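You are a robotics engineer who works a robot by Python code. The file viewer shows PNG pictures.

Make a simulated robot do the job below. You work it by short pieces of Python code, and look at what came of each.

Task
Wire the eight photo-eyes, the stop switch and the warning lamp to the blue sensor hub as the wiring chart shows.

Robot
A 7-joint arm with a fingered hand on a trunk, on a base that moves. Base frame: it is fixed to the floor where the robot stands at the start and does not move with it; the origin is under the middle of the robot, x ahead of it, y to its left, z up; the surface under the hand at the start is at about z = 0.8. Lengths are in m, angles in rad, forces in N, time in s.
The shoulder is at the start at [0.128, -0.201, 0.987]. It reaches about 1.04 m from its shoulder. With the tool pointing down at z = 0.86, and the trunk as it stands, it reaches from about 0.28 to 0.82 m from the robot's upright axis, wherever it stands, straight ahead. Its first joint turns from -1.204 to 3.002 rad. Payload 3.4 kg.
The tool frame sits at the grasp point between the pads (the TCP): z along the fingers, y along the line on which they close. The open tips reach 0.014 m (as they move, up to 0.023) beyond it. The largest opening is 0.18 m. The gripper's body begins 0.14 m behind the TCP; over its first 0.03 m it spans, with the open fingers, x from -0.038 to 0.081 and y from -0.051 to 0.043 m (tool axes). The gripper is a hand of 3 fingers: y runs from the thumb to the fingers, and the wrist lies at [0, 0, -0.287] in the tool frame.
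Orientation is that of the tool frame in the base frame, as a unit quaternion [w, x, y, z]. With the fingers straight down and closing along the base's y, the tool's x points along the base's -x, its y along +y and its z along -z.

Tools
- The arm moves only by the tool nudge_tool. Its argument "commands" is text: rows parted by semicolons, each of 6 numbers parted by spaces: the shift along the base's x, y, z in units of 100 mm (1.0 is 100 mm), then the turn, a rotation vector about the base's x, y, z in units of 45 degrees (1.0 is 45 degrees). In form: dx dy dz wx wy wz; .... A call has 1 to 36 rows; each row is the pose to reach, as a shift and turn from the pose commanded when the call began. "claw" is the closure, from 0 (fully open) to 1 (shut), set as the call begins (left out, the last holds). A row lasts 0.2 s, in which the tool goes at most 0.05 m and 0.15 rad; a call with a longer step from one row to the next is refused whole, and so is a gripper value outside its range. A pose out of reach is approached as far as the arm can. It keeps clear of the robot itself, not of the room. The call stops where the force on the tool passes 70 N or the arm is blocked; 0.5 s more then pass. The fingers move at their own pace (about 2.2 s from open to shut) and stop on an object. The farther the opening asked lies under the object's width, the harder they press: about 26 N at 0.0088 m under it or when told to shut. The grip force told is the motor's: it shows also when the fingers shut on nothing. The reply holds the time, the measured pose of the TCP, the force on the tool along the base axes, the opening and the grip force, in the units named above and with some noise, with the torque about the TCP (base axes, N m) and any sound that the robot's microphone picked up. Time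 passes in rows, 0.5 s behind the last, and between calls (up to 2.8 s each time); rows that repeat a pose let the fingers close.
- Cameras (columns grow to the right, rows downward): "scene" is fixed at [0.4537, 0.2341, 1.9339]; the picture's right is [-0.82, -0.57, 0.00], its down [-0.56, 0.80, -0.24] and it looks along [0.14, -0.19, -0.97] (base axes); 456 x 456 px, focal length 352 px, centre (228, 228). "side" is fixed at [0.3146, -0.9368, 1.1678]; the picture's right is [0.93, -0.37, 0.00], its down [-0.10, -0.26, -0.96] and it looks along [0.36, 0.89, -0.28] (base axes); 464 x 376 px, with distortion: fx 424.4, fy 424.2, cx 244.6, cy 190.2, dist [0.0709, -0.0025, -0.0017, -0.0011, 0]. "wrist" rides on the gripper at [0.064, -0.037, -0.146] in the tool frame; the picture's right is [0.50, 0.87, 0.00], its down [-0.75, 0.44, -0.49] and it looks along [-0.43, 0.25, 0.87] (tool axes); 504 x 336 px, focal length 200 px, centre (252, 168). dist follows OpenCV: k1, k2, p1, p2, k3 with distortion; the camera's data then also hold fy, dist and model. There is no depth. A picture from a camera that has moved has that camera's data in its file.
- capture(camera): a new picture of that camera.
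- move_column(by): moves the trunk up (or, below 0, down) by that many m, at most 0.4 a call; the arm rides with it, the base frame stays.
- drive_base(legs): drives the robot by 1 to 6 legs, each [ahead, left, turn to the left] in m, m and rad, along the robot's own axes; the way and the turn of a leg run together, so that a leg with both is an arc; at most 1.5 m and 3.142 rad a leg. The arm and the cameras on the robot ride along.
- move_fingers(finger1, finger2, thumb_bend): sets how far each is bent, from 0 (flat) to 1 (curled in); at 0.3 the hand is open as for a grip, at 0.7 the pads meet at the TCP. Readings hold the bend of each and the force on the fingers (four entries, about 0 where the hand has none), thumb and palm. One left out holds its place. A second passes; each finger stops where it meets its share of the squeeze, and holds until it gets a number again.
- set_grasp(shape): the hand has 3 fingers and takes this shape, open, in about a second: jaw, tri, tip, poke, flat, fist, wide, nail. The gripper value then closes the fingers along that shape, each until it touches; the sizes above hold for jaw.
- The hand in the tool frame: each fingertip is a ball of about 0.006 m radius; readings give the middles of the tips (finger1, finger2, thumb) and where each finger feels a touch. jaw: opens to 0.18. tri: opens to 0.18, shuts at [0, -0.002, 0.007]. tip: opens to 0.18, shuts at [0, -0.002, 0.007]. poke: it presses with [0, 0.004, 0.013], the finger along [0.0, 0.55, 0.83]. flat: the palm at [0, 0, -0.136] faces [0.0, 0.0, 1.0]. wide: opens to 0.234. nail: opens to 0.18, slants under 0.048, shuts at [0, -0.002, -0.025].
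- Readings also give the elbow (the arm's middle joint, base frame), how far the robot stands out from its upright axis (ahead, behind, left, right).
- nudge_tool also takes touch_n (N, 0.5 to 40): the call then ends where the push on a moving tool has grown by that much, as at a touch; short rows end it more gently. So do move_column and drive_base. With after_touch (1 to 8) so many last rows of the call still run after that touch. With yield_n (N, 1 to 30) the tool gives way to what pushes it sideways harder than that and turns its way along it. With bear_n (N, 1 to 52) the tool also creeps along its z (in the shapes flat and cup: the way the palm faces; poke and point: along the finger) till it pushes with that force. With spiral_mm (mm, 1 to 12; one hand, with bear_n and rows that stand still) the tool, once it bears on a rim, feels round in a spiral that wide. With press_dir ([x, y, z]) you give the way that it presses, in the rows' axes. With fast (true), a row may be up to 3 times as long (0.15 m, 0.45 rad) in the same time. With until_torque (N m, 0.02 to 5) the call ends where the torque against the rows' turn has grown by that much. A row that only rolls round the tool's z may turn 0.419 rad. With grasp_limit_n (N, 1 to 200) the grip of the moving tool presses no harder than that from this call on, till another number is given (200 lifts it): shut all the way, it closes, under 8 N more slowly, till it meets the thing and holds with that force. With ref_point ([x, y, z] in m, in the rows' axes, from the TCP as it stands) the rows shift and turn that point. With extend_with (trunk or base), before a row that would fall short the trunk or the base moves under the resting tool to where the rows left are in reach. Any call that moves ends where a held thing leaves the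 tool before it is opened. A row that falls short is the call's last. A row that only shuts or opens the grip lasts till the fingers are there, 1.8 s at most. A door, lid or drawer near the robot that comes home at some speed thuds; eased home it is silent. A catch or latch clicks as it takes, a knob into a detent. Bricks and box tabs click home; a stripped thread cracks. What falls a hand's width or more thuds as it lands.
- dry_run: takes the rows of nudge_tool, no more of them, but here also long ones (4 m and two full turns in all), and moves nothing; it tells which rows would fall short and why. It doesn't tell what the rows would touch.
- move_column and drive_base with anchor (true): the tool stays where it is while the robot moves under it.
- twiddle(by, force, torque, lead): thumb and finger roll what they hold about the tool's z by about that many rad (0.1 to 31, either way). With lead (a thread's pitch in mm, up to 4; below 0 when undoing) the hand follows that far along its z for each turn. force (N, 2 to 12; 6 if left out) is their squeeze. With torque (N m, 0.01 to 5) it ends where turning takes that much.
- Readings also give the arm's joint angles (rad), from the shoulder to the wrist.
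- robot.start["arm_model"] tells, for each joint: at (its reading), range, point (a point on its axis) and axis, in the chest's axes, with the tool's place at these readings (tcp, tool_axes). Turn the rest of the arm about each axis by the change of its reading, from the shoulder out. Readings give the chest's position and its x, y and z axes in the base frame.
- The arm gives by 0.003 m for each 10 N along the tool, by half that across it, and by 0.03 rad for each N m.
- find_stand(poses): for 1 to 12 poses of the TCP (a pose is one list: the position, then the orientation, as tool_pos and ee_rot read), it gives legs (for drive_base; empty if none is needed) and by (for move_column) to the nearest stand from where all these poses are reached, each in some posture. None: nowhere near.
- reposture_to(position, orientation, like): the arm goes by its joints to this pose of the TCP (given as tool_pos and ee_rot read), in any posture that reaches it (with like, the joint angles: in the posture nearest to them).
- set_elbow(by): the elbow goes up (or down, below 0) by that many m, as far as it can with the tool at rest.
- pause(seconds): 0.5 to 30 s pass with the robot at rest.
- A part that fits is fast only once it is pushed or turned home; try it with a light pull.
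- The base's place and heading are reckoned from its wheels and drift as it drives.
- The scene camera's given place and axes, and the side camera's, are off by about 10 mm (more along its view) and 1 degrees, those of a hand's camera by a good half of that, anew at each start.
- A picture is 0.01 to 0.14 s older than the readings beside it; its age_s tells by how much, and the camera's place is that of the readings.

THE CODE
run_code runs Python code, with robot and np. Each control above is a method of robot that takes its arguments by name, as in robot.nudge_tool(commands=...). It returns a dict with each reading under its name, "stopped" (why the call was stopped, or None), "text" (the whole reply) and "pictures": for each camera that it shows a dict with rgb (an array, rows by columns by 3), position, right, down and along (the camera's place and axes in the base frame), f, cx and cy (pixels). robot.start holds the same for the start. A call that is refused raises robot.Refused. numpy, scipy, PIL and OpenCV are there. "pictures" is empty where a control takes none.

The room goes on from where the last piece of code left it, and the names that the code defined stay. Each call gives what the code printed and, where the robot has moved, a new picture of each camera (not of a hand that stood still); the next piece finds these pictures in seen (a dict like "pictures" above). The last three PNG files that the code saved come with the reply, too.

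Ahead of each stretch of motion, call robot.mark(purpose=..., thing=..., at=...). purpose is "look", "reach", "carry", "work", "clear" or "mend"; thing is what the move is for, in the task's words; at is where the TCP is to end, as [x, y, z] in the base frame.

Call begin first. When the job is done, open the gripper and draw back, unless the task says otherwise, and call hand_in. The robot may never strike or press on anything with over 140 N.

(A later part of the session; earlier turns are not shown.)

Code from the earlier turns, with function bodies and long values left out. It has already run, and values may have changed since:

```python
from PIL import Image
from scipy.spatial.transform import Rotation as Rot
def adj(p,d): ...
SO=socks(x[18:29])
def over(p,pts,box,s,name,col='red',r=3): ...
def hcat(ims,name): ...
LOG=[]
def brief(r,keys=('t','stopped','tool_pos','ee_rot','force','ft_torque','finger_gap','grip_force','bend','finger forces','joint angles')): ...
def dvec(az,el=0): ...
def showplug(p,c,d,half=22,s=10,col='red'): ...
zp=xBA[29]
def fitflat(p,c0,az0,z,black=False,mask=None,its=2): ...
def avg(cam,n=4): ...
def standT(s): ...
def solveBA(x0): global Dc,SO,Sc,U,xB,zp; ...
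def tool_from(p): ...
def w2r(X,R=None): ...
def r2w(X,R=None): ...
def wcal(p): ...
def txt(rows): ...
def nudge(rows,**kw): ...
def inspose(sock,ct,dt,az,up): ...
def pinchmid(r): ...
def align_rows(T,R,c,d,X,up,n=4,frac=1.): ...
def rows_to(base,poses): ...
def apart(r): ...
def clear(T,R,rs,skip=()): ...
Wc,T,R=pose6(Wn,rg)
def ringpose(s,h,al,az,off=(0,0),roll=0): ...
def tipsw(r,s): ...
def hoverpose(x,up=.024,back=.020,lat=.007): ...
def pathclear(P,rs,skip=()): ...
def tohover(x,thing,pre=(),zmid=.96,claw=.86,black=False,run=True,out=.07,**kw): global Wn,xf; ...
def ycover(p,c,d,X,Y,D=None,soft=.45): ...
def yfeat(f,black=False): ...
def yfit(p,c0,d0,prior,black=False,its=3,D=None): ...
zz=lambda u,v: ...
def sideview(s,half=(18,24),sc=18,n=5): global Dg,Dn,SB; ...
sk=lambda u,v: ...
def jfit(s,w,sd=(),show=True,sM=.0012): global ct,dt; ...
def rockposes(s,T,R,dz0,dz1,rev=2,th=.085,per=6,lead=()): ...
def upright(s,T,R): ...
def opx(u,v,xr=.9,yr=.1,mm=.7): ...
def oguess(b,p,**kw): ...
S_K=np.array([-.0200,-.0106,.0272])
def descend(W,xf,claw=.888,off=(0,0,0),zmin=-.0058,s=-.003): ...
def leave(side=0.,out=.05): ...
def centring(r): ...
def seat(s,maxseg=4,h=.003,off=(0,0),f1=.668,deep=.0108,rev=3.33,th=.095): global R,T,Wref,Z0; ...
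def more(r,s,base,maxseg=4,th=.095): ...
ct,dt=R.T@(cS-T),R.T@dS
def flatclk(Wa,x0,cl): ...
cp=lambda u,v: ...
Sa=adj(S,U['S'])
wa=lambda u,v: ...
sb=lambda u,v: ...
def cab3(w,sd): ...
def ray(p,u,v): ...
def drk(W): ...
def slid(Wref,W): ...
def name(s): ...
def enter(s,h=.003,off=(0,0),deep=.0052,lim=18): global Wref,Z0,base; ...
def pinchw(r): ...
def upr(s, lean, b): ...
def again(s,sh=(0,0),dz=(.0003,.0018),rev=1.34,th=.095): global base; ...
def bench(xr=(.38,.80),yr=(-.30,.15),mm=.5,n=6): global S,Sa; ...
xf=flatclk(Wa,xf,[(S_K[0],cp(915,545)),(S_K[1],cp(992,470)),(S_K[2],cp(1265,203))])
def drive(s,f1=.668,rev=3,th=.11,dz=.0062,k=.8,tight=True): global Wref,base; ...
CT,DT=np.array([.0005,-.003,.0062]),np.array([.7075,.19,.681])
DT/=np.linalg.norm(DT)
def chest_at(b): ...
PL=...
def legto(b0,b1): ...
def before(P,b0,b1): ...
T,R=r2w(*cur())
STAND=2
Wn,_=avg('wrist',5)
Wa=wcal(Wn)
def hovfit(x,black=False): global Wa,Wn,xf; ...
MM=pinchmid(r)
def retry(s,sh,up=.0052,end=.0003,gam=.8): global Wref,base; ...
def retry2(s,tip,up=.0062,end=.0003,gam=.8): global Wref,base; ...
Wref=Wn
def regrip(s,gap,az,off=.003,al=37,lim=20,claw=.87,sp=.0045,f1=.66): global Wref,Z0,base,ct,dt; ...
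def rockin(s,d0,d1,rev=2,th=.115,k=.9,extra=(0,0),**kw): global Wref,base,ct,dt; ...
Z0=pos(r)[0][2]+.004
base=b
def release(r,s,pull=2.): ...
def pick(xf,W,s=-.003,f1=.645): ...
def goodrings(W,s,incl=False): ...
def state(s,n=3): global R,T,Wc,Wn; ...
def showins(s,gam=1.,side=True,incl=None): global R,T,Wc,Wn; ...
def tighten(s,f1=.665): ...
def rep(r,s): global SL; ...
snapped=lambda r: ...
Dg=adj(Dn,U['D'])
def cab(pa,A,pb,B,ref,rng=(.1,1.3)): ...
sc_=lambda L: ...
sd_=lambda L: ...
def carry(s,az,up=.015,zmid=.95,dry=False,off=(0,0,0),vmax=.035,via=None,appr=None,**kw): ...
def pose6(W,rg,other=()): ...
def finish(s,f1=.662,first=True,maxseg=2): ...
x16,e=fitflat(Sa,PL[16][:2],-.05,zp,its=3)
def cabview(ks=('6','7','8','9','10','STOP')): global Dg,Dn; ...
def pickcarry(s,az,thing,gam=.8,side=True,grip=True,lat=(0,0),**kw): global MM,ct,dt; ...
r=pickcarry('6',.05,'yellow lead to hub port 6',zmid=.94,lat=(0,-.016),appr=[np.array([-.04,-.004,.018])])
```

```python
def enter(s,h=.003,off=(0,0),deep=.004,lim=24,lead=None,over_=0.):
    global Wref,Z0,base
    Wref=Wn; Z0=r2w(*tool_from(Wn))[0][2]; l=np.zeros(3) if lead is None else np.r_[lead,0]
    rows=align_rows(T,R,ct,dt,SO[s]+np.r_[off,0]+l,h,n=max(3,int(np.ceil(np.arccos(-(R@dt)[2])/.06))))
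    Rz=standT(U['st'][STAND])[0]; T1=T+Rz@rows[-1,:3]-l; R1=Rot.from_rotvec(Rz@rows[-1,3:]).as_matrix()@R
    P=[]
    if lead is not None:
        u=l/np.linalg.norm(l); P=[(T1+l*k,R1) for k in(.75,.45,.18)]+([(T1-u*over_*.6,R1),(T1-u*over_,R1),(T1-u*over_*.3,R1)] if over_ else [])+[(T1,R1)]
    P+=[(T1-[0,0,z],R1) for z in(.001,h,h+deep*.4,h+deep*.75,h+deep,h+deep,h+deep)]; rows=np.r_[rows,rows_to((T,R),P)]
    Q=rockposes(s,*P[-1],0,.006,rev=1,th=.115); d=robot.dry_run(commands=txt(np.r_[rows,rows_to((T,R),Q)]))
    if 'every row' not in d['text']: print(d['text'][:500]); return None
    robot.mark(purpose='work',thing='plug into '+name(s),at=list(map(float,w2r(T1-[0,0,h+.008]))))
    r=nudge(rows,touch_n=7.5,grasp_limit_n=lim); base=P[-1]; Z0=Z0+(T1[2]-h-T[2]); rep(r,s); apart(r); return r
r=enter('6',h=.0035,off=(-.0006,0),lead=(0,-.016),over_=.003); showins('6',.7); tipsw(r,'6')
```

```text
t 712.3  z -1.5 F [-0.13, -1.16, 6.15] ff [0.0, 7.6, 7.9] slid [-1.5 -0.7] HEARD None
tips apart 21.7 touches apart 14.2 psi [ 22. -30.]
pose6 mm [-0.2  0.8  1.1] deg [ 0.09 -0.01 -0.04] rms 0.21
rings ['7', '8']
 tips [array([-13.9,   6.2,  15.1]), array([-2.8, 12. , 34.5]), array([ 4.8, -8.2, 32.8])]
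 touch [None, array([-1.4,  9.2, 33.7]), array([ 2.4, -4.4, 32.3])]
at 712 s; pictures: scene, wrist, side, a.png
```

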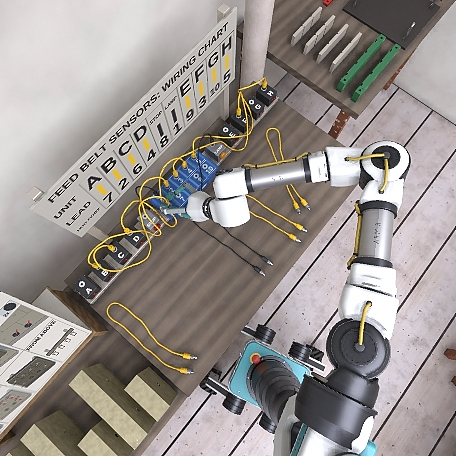

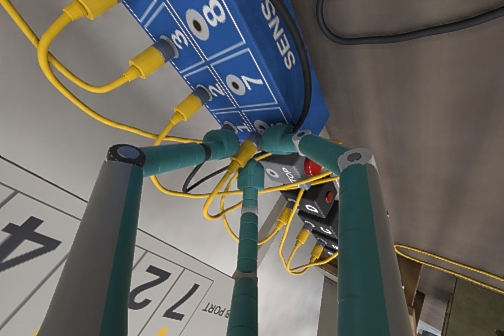

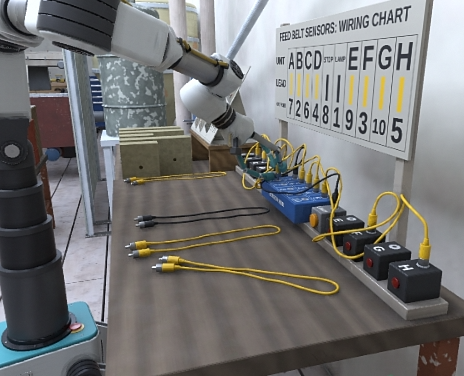

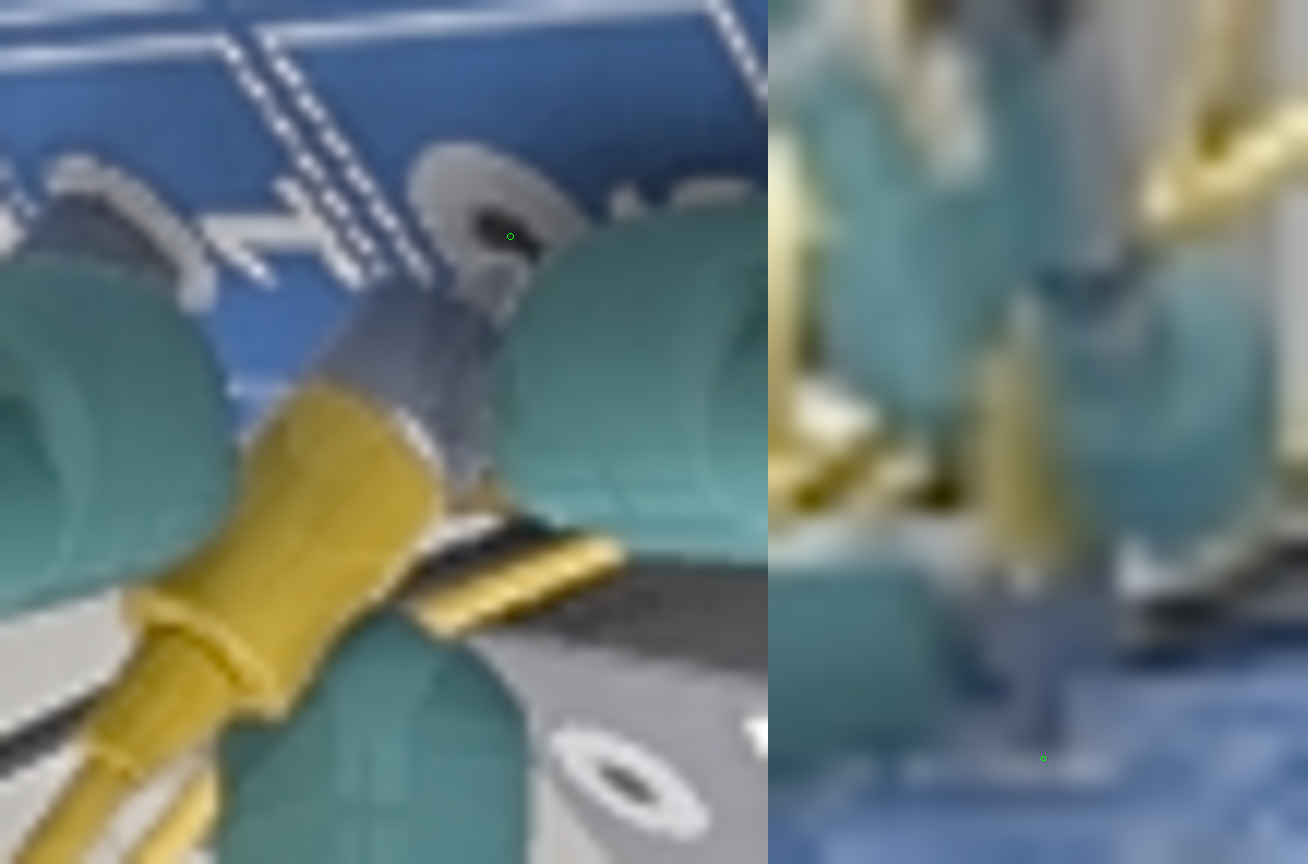

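```python
r=retry2('6',(.0018,.0018),up=.006,end=.0006,gam=.7)
```

```text
turn [1.1 2.2 0. ] shift [-0.6 -2.4  0.3]
t 714.3  z -2.7 F [0.11, -1.09, 3.1] ff [0.0, 7.2, 7.9] slid [0.7 0.1] HEARD None
tips apart 21.7 touches apart 15.0 psi [ 13. -25.]
pose6 mm [-1.1  1.3  1.6] deg [ 0.07 -0.   -0.04] rms 0.19
rings ['7', '8']
 tips [array([-14.9,   3.8,  14.2]), array([-3. ,  9.3, 33.4]), array([  4.5, -11. ,  31. ])]
 touch [None, array([-2.1,  6.5, 31.9]), array([ 2.8, -7.7, 31. ])]
at 714 s; pictures: scene, wrist, side, a.png
```

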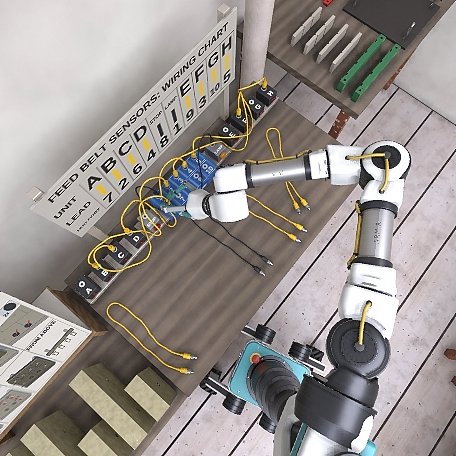

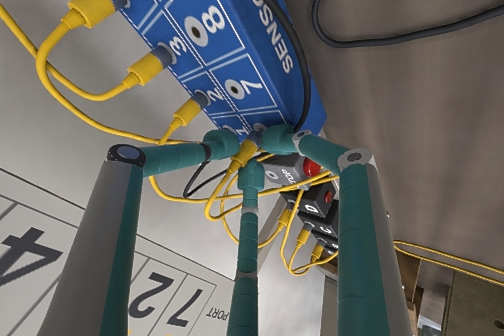

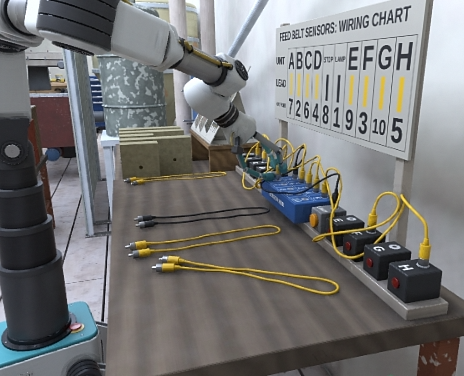

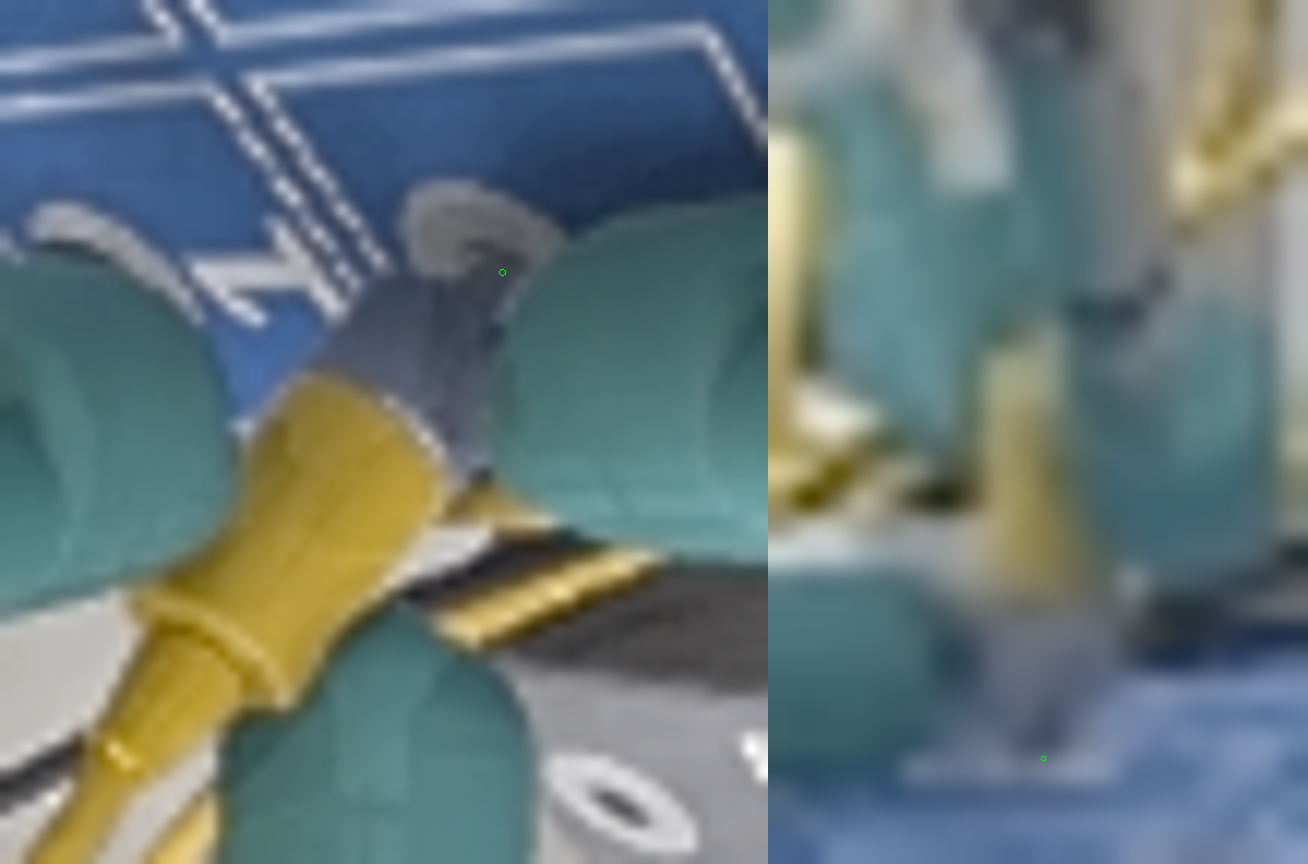

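```python
r=finish('6')
```

```text
t 716.5  z -4.6 F [0.28, -1.1, 3.36] ff [0.0, 7.4, 7.7] slid [-0.6 -0.1] HEARD None
tips apart 20.6 touches apart 14.7 psi [ 7. -5.]
pose6 mm [-2. -0.  1.] deg [ 0.21 -0.04 -0.06] rms 0.46
pinch [-1.  -1.3 29.9] f1 tip [-16.2   3.4  12.3] rings ['7', 'STOP', '8']
gain 1.2
tips apart 21.5 touches apart 15.0 psi [52. -5.]
force=[-1.6, -0.3, 4.1]; finger forces=[2.2, 9.9, 0.0, 0.1, 11.1, 0.0]; fingertips=[[0.0142, 0.0076, 0.0073], [-0.0021, 0.0103, 0.0033], [-0.0001, -0.011, 0.0058]]
pose6 mm [-0.5  0.8  1. ] deg [ 0.08 -0.01 -0.04] rms 0.14
pinch [-2.   2.5 29. ] f1 tip [-13.6   3.3  15.1] rings ['7', '8']
t 721.9  z -7.9 F [-0.69, -0.6, 7.68] ff [1.0, 10.7, 11.6] slid [-1.6 -0. ] HEARD None
tips apart 21.6 touches apart 14.6 psi [ 40. -22.]
pose6 mm [-2.8  1.8  0.3] deg [ 0.1   0.01 -0.05] rms 0.18
pinch [ 0.1 -0.1 25.2] f1 tip [-12.3   2.3  10.9] rings ['7', '8']
t 724.4  z -10.0 F [0.08, -0.04, 6.88] ff [0.2, 10.9, 11.6] slid [-0.4  0.2] HEARD snap
tips apart 22.1 touches apart 14.5 psi [ 31. -12.]
pose6 mm [-1.5  1.1  1.1] deg [ 0.07 -0.   -0.03] rms 0.13
pinch [ 0.2  1.1 22.5] f1 tip [-11.7   2.9   9. ] rings ['7', '8']
at 724 s; pictures: scene, wrist, side
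```

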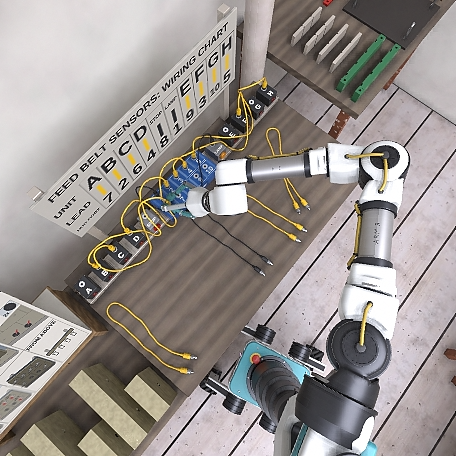

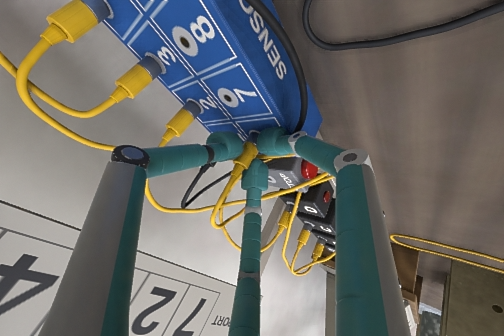

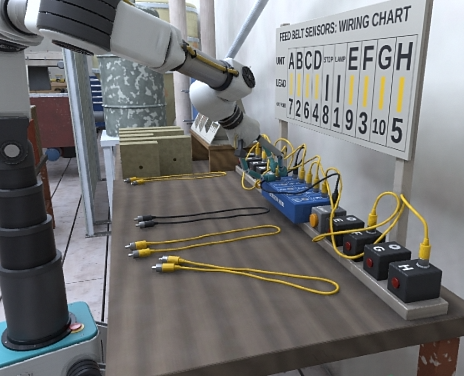

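```python
r=release(r,'6'); bench((.38,.95),(-.15,.52),.7); cabview(('7','8','9','10','STOP','A'))
```

```text
pull: F [0.18, 0.14, -4.87] rose 2.9 HEARD None None [0.1, 10.4, 0.0, 0.0, 10.1, 0.0]
at 725 s; pictures: scene, wrist, side, a.png, b.png
```

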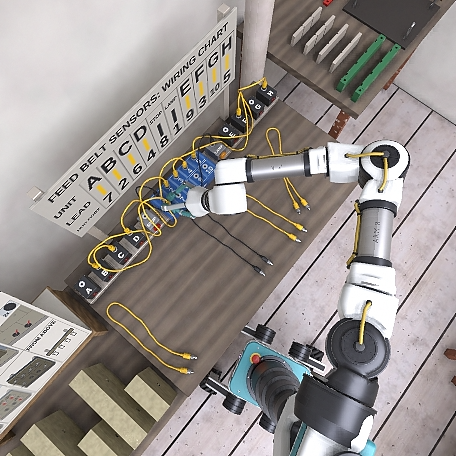

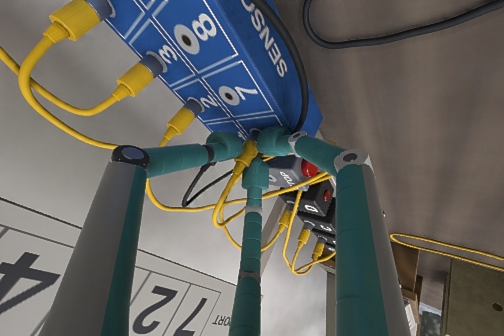

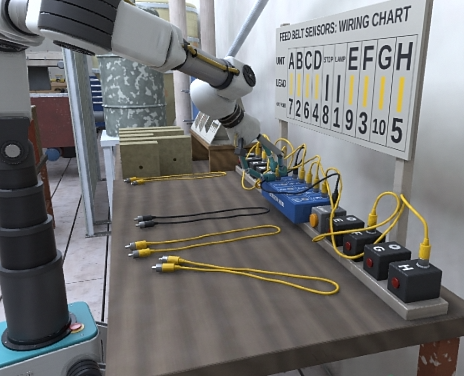

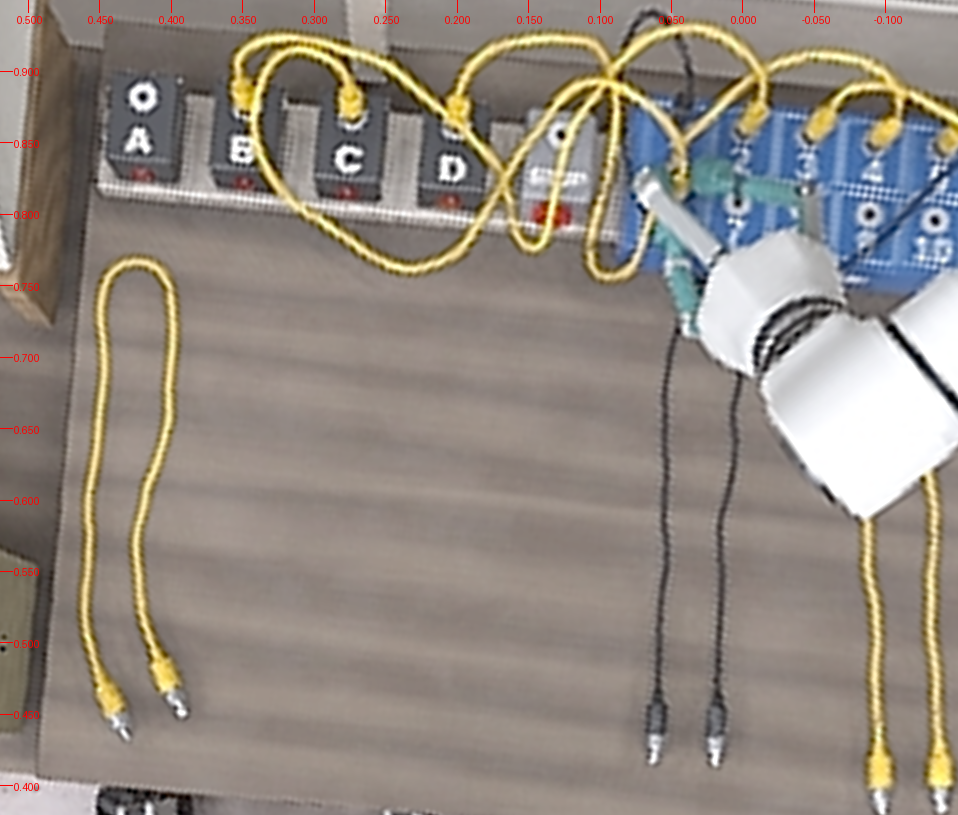

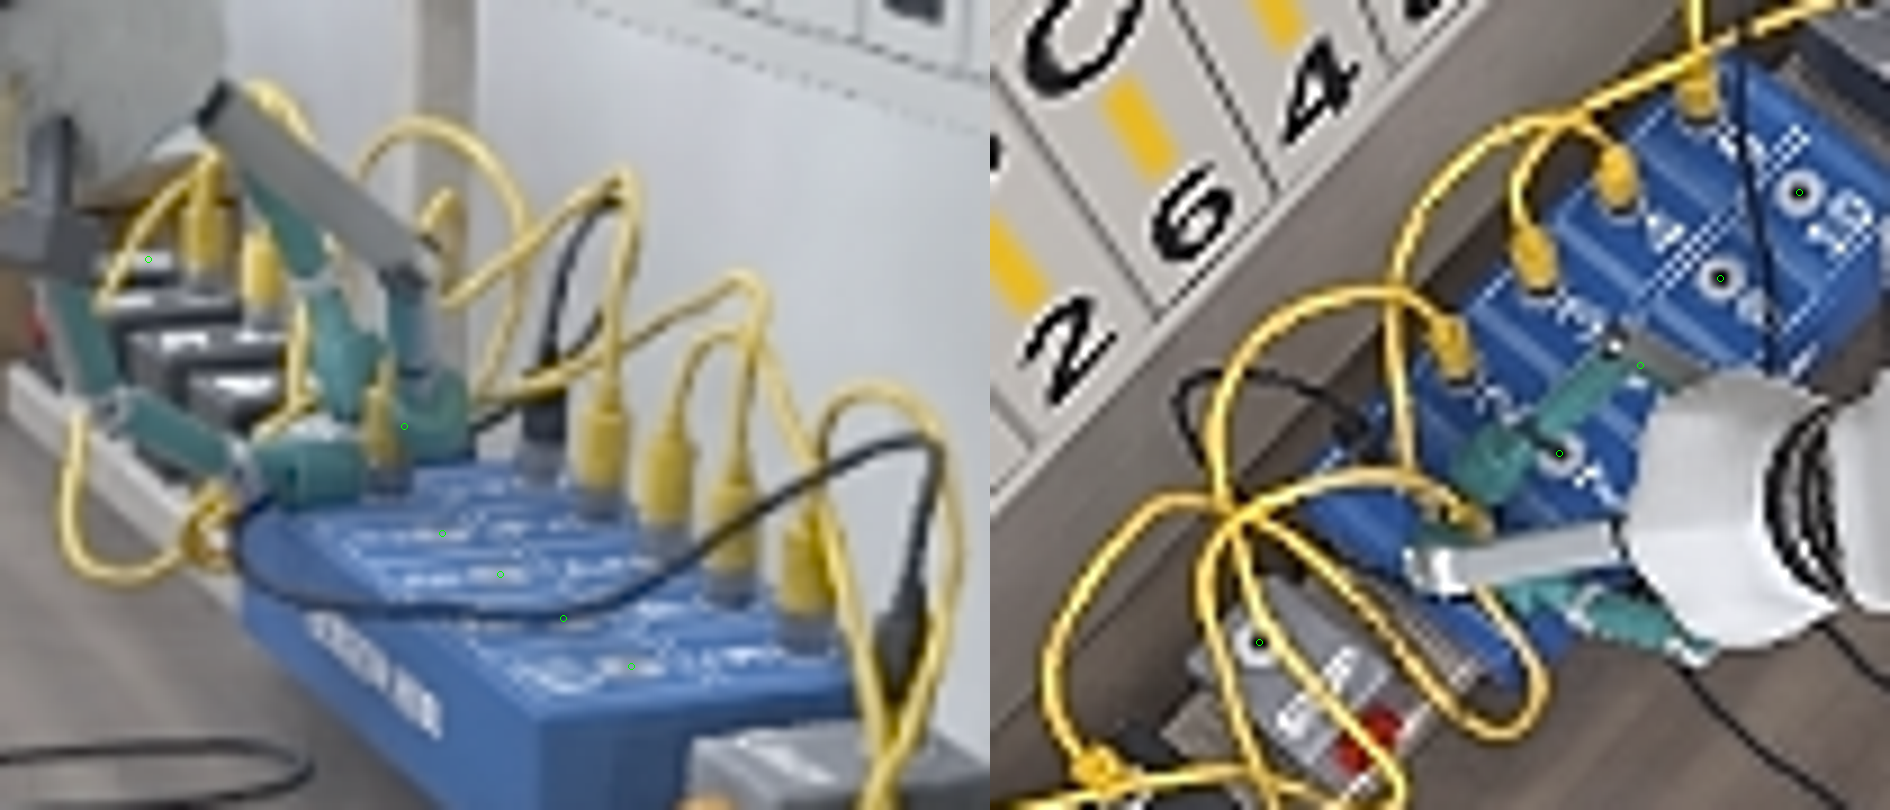

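```python
x,e=fitflat(Sa,PL[11][:2],-.05,zp,black=True,its=3); print(x,e)
r=tohover(tuple(x),'black lead, plug for the stop switch',pre=leave(),out=.08,zmid=.96,vmax=.04,wmax=.135,claw=.86,black=True); print(r['fingertips']); FN=drk
def blackview():
    global Wa
    Wa=wcal(Wn); q=dict(Wa); q['rgb']=(255*(Wa['rgb']/255.)**.6).astype(np.uint8)
    hcat([showplug(q,np.r_[xf[:2],zp],dvec(xf[2]),30,12),Image.fromarray(q['rgb']).crop((210,118,270,178)).resize((720,720),Image.BICUBIC)],'a.png')
blackview(); S,_=avg('scene',6); Sa=adj(S,U['S']); cabview(('7','8','9','10','STOP','A'))
```

```text
[ 0.4459  0.0608 -0.0513] 1.4571620113344979
21 every row is in reach
clear ('hub', (5, 0))
rows 21 miss mm [-1.3 -1.6  2.1] deg [ 0.2  0.1 -0.1]
t=730.1; stopped=None; force=[0.5, 0.7, 0.6]; joint angles=[1.206, 1.178, -1.702, 1.564, -1.264, 1.78, 1.62]
plug [ 0.4512  0.0582 -0.0959] moved mm [ 5.4 -2.6] deg -2.6 e [np.float64(1.83), np.float64(1.83), np.float64(1.83)]
[[0.0159, 0.0086, 0.008], [-0.0166, 0.01, 0.0072], [-0.0003, -0.0191, 0.0065]]
at 730 s; pictures: scene, wrist, side, a.png, b.png
```

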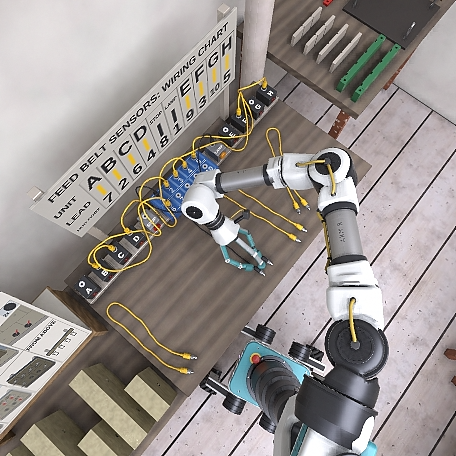

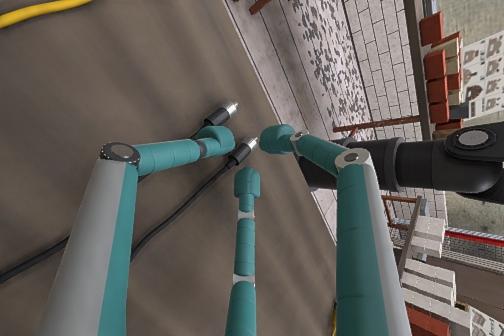

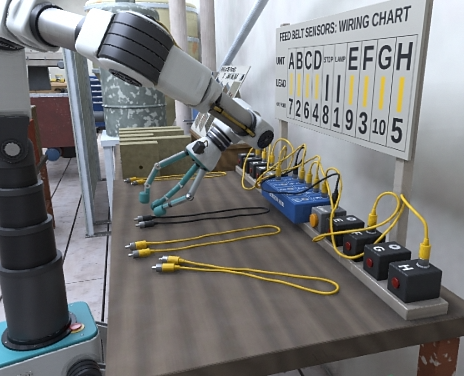

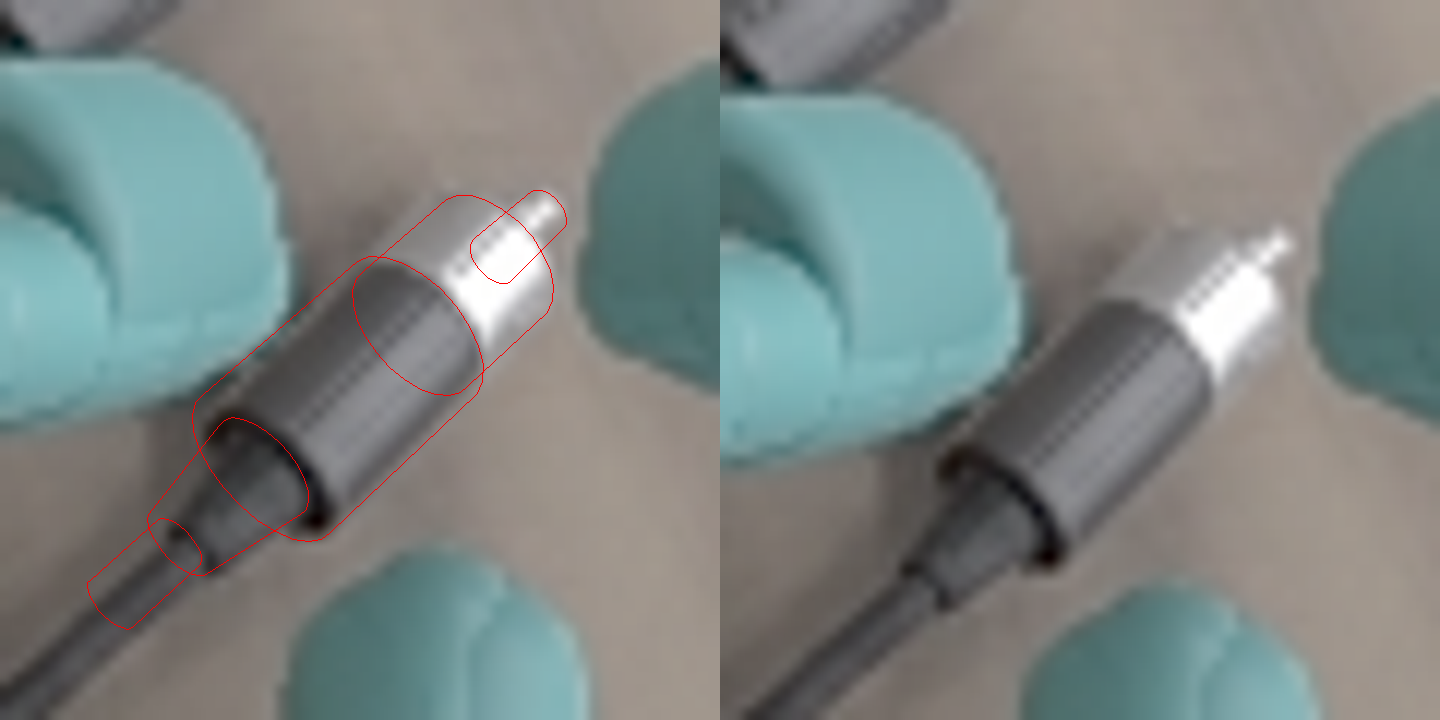

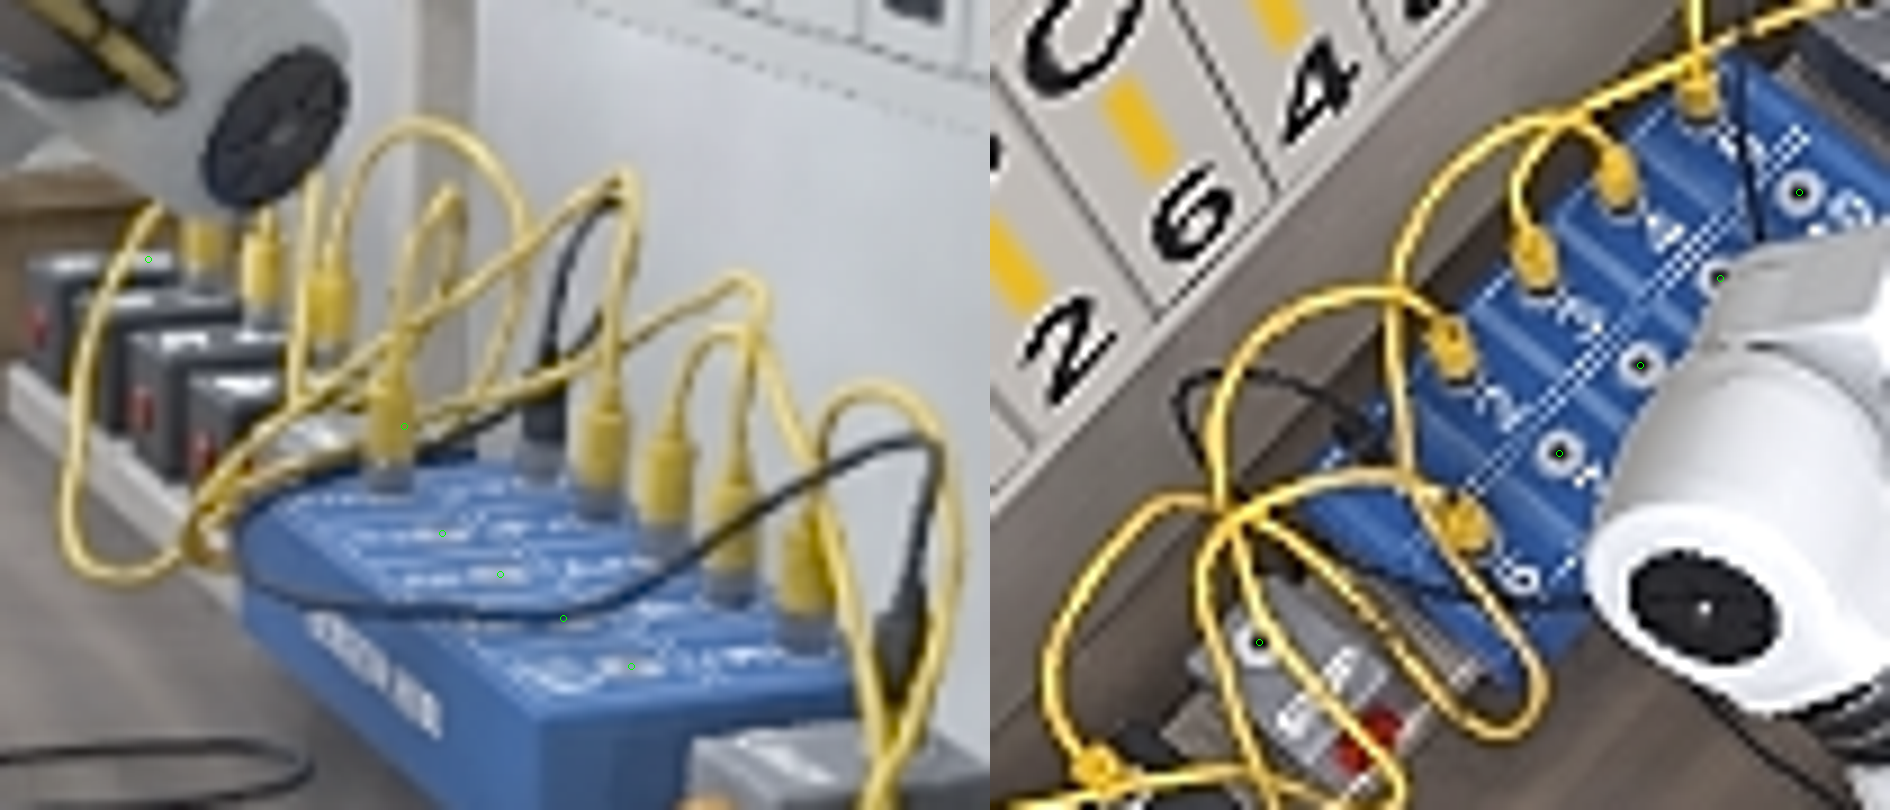

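```python
xf=flatclk(Wa,xf,[(S_K[0],cp(922,592)),(S_K[1],cp(997,512)),(S_K[2],cp(1275,247))])
B2=cab(Sa,sc_([(1217,420),(1228,500),(1250,590),(1275,640),(1330,700),(1390,770)]),Dg,sd_([(620,180),(540,235),(450,300),(370,355),(300,405),(240,450),(200,500)]),'STOP')
C6=cab(Sa,sc_([(1400,475),(1300,485),(1230,520),(1205,590),(1225,690),(1260,770)]),Dg,sd_([(425,220),(450,195),(460,240),(450,290),(400,350),(330,410),(250,470),(200,530)]),'STOP')
D4=cab(Sa,sc_([(1290,545),(1340,600),(1400,660),(1450,715)]),Dg,sd_([(510,330),(480,395),(400,430),(300,470),(230,510)]),'STOP')
```

```text
[ 0.4507  0.0588 -0.054 ] [ 0.45 -0.55  0.29  0.09 -0.98  0.51]
[ 33. -46.  74.] 0.2 | [ 20. -28.  57.] 0.1 | [ 1. -9. 37.] 0.1 | [-12.  -1.  25.] 0.2 | [-36.   3.   9.] 0.1 | [-61.   9. -15.] 0.1 | 
[-22. -69.  56.] 0.1 | [ -7. -43.  82.] 0.2 | [  6. -20.  78.] 0.9 | [12. -0. 41.] 0.1 | [-4. 21. 10.] 0.2 | [-25.  36. -11.] 0.1 | 
[  8. -33.  16.] 0.2 | [-16. -28.   6.] 0.3 | [-44. -24.  -3.] 0.2 | [-67. -19. -15.] 0.1 |
at 730 s; pictures: none, as the robot has not moved
```

```python
r=pickcarry('STOP',-.1,'black lead to the stop switch',gam=.6,zmid=.94,lat=(0,.010),appr=[np.array([-.08,.003,.022]),np.array([-.035,.002,.003])])
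over(Wc,[SO['STOP']],(170,50,370,230),5,None,'lime').save('b.png')
```

```text
end - plan mm [-3.1  1.9  1.2] rows 11  [0.8, -0.2, 1.5] [0.0, 0.1, 0.1, 0.0, 1.2, 0.0]
tips apart 23.1 touches apart 14.3 psi [19.  2.]
[0.0, 8.1, 0.1, 0.1, 8.1, 0.1] [[-0.0048, 0.0092, 0.0054], [0.0006, -0.0133, 0.0059]] [-0.7, 0.0, -0.7]
clear ('bench', (23, 44))
20 every row is in reach
rows 20 miss mm [-0.4  0.8 -0.3] deg [-0.1  0.1 -0.4]
t=738.7; stopped=None; force=[-0.5, 0.5, -0.1]; finger forces=[0.0, 7.9, 0.1, 0.0, 7.9, 0.0]; fingertips=[[0.0167, 0.0104, 0.0067], [-0.0048, 0.0092, 0.0054], [0.0004, -0.0134, 0.0071]]
tips apart 23.3 touches apart 13.4 psi [ 16. -14.]
pose6 mm [-1.7  1.4  0.4] deg [ 0.09  0.   -0.04] rms 0.03
rings ['STOP']
at 739 s; pictures: scene, wrist, side, a.png, b.png
```

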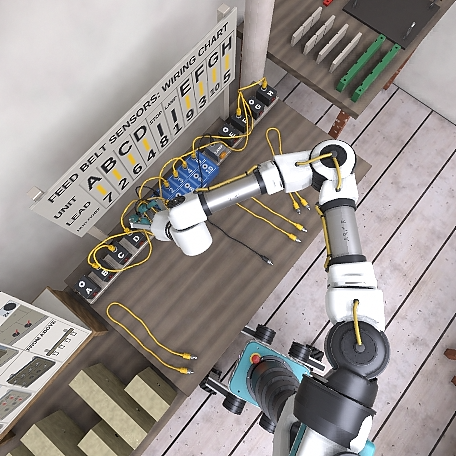

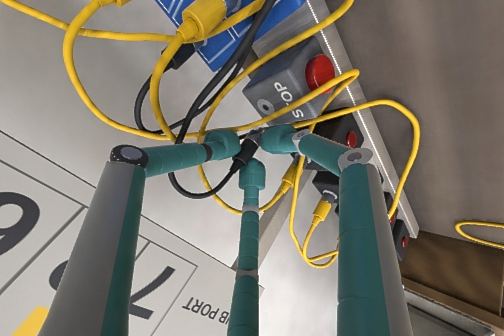

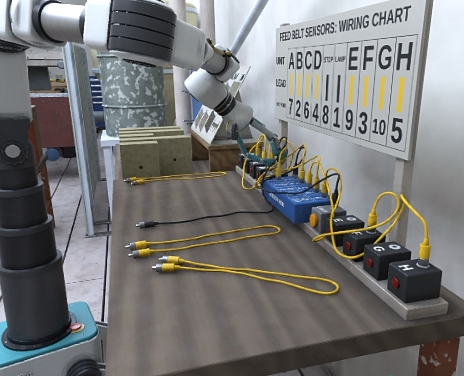

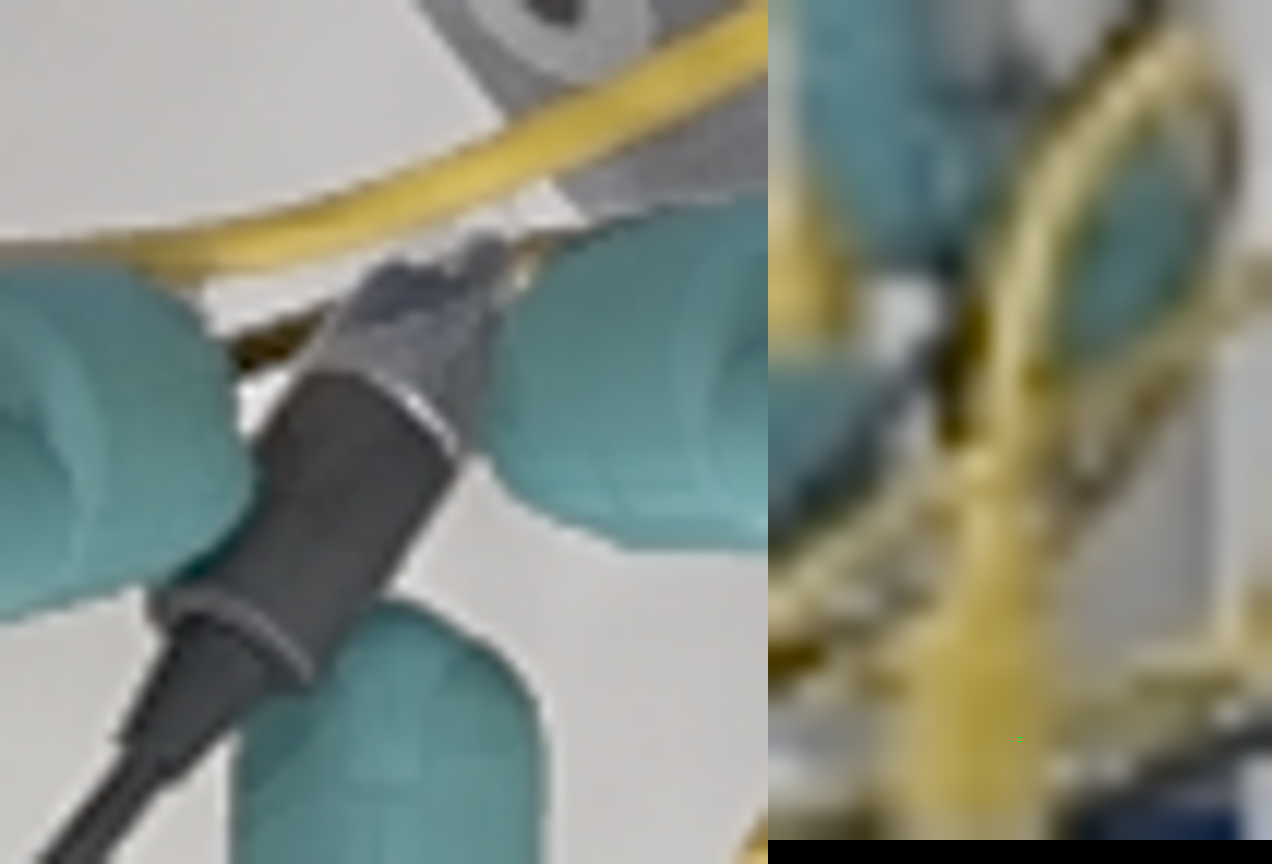

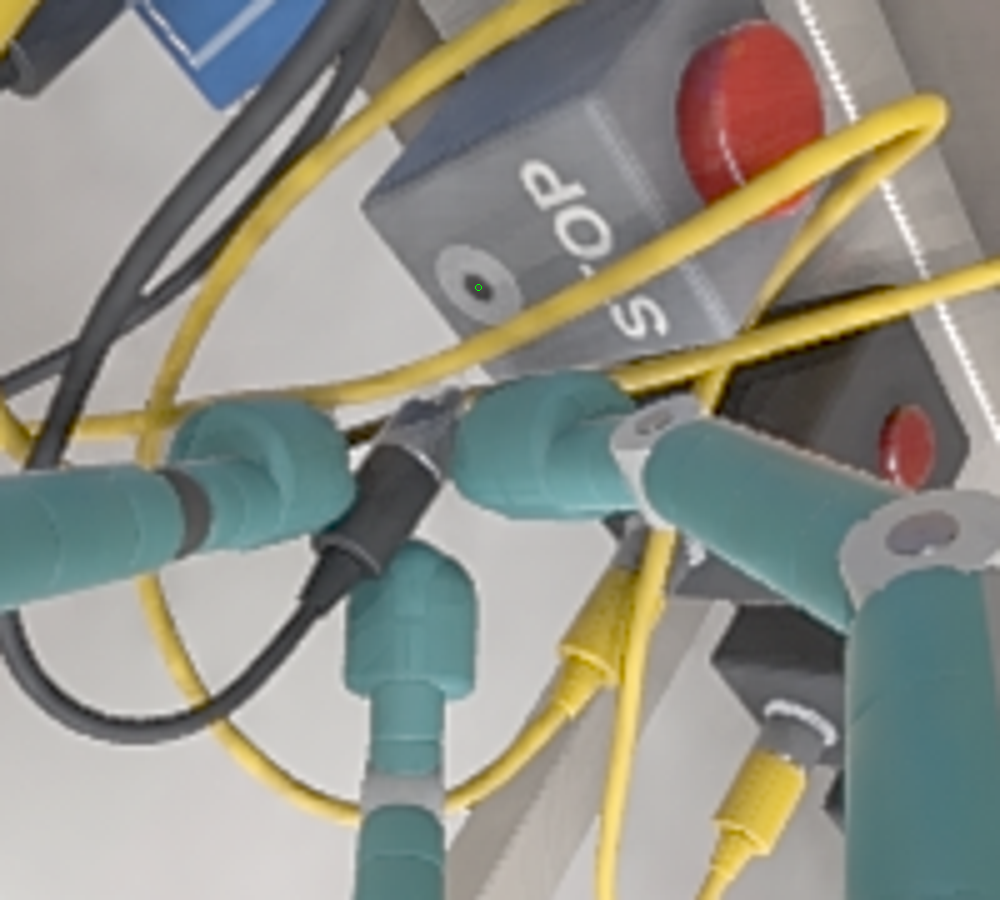

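```python
jfit('STOP',[(150,760),(232,640),(490,258),(386,415)],[],show=True); centring(r)
```

```text
res [ 1.2 -1.5 -1.1  1.7  0.5 -0.3 -0.5  0.2 -0.3  0.1 -0. ] sd tilt 1.4
ct [ 0.0003 -0.0026  0.0085] dt [0.7104 0.1636 0.6846] alpha 47 pinch at s -3.8 tip [ 2.1  9.6 15.4] top leans [-0.5  1.5]
axis beyond the tips line mm -0.0 finger1 gap mm 4.4
at 739 s; pictures: a.png
```

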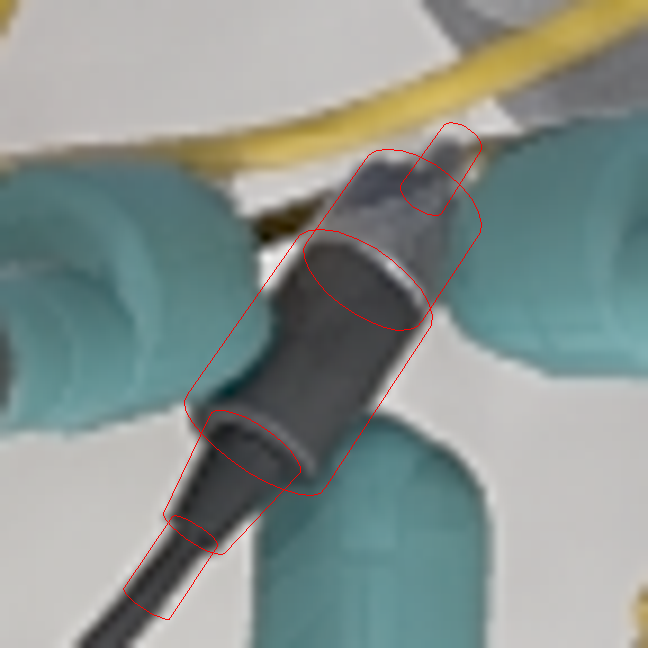

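```python
r=enter('STOP',h=.0035,off=(-.0011,-.0009),lead=(0,.007)); showins('STOP',.6); tipsw(r,'STOP')
```

```text
t 741.7  z -0.9 F [-0.51, 0.35, 2.61] ff [0.0, 8.6, 7.9] slid [-0.5 -0.2] HEARD None
tips apart 23.1 touches apart 16.3 psi [ 41. -24.]
pose6 mm [-1.6  1.   0.3] deg [ 0.09  0.   -0.04] 
rings []
 tips [array([-17. ,   6.1,  15.5]), array([-3.8, 11. , 32.7]), array([ -0.4, -11.8,  30.8])]
 touch [None, array([-1.7,  7.9, 32.3]), array([-1.7, -8.4, 31.9])]
at 742 s; pictures: scene, wrist, side, a.png
```

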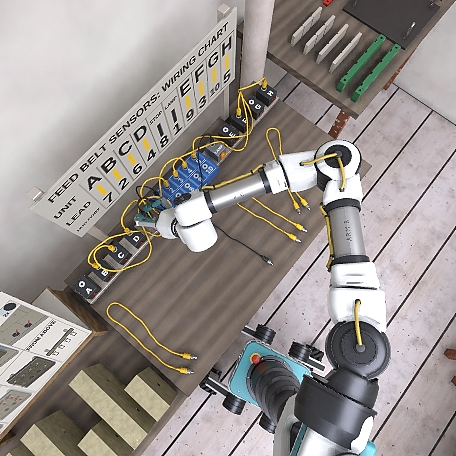

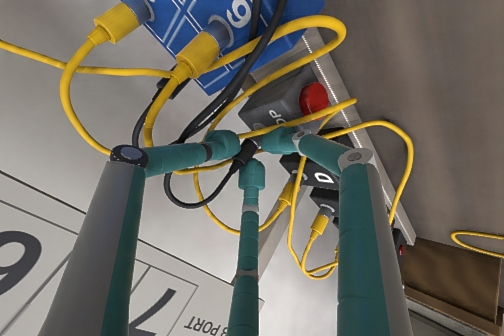

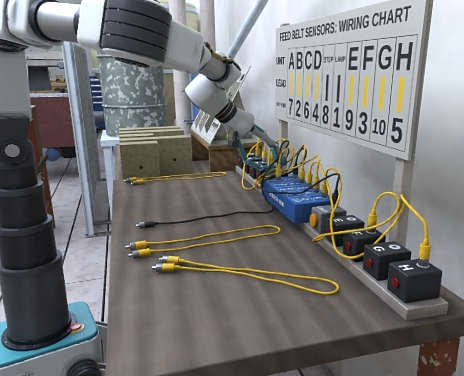

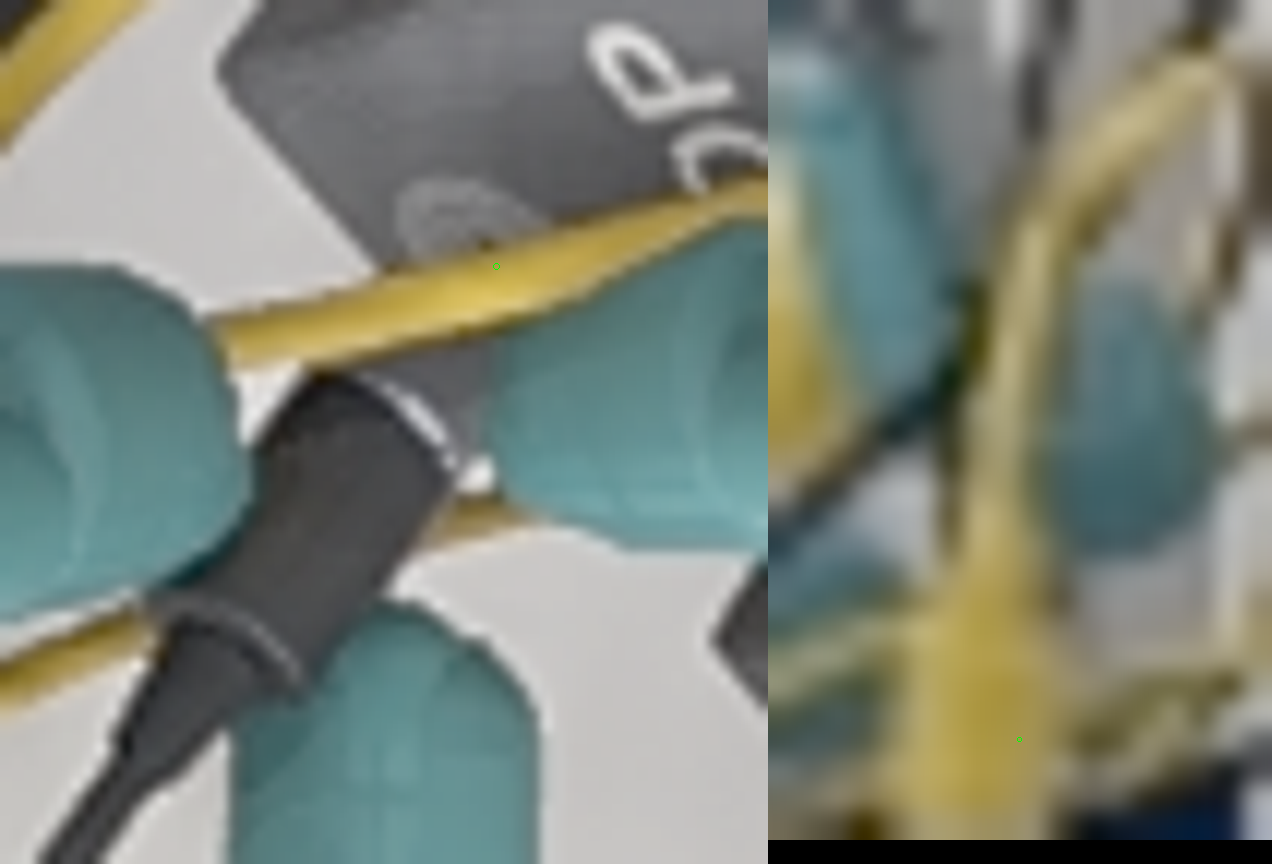

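```python
r=finish('STOP')
```

```text
t 743.9  z -3.9 F [-0.89, -0.61, 4.48] ff [0.1, 8.9, 8.6] slid [-0.6 -0.4] HEARD None
tips apart 22.7 touches apart 14.9 psi [ 10. -23.]
pose6 mm [-1.6  1.   0.3] deg [ 0.09  0.   -0.04] 
pinch [-0.8  0.3 30.2] f1 tip [-16.    6.1  13.8] rings []
gain 1.4
tips apart 21.6 touches apart 14.7 psi [17. -7.]
force=[-0.5, 0.6, 4.7]; finger forces=[1.6, 11.4, 0.0, 0.0, 11.7, 0.0]; fingertips=[[0.0141, 0.0077, 0.0084], [-0.0038, 0.0111, 0.0053], [0.0002, -0.0101, 0.005]]
pose6 mm [-1.6  1.   0.3] deg [ 0.09  0.   -0.04] 
pinch [-2.3  2.7 29.4] f1 tip [-12.6   5.   15. ] rings []
t 749.0  z -7.0 F [-0.93, 0.11, 7.5] ff [0.9, 11.5, 12.3] slid [-0.5  0.2] HEARD None
tips apart 21.6 touches apart 16.6 psi [ 14. -12.]
pose6 mm [-1.6  1.   0.3] deg [ 0.09  0.   -0.04] 
pinch [ 0.3  0.3 26. ] f1 tip [-10.5   4.4  13.9] rings []
t 751.6  z -10.2 F [-0.83, -0.23, 7.36] ff [1.7, 11.5, 12.4] slid [-0.2 -0.4] HEARD snap
tips apart 21.5 touches apart 14.8 psi [ 10. -10.]
pose6 mm [-1.6  1.   0.3] deg [ 0.09  0.   -0.04] 
pinch [-0.9  1.1 22.1] f1 tip [-11.7   1.7   7.5] rings []
at 752 s; pictures: scene, wrist, side
```

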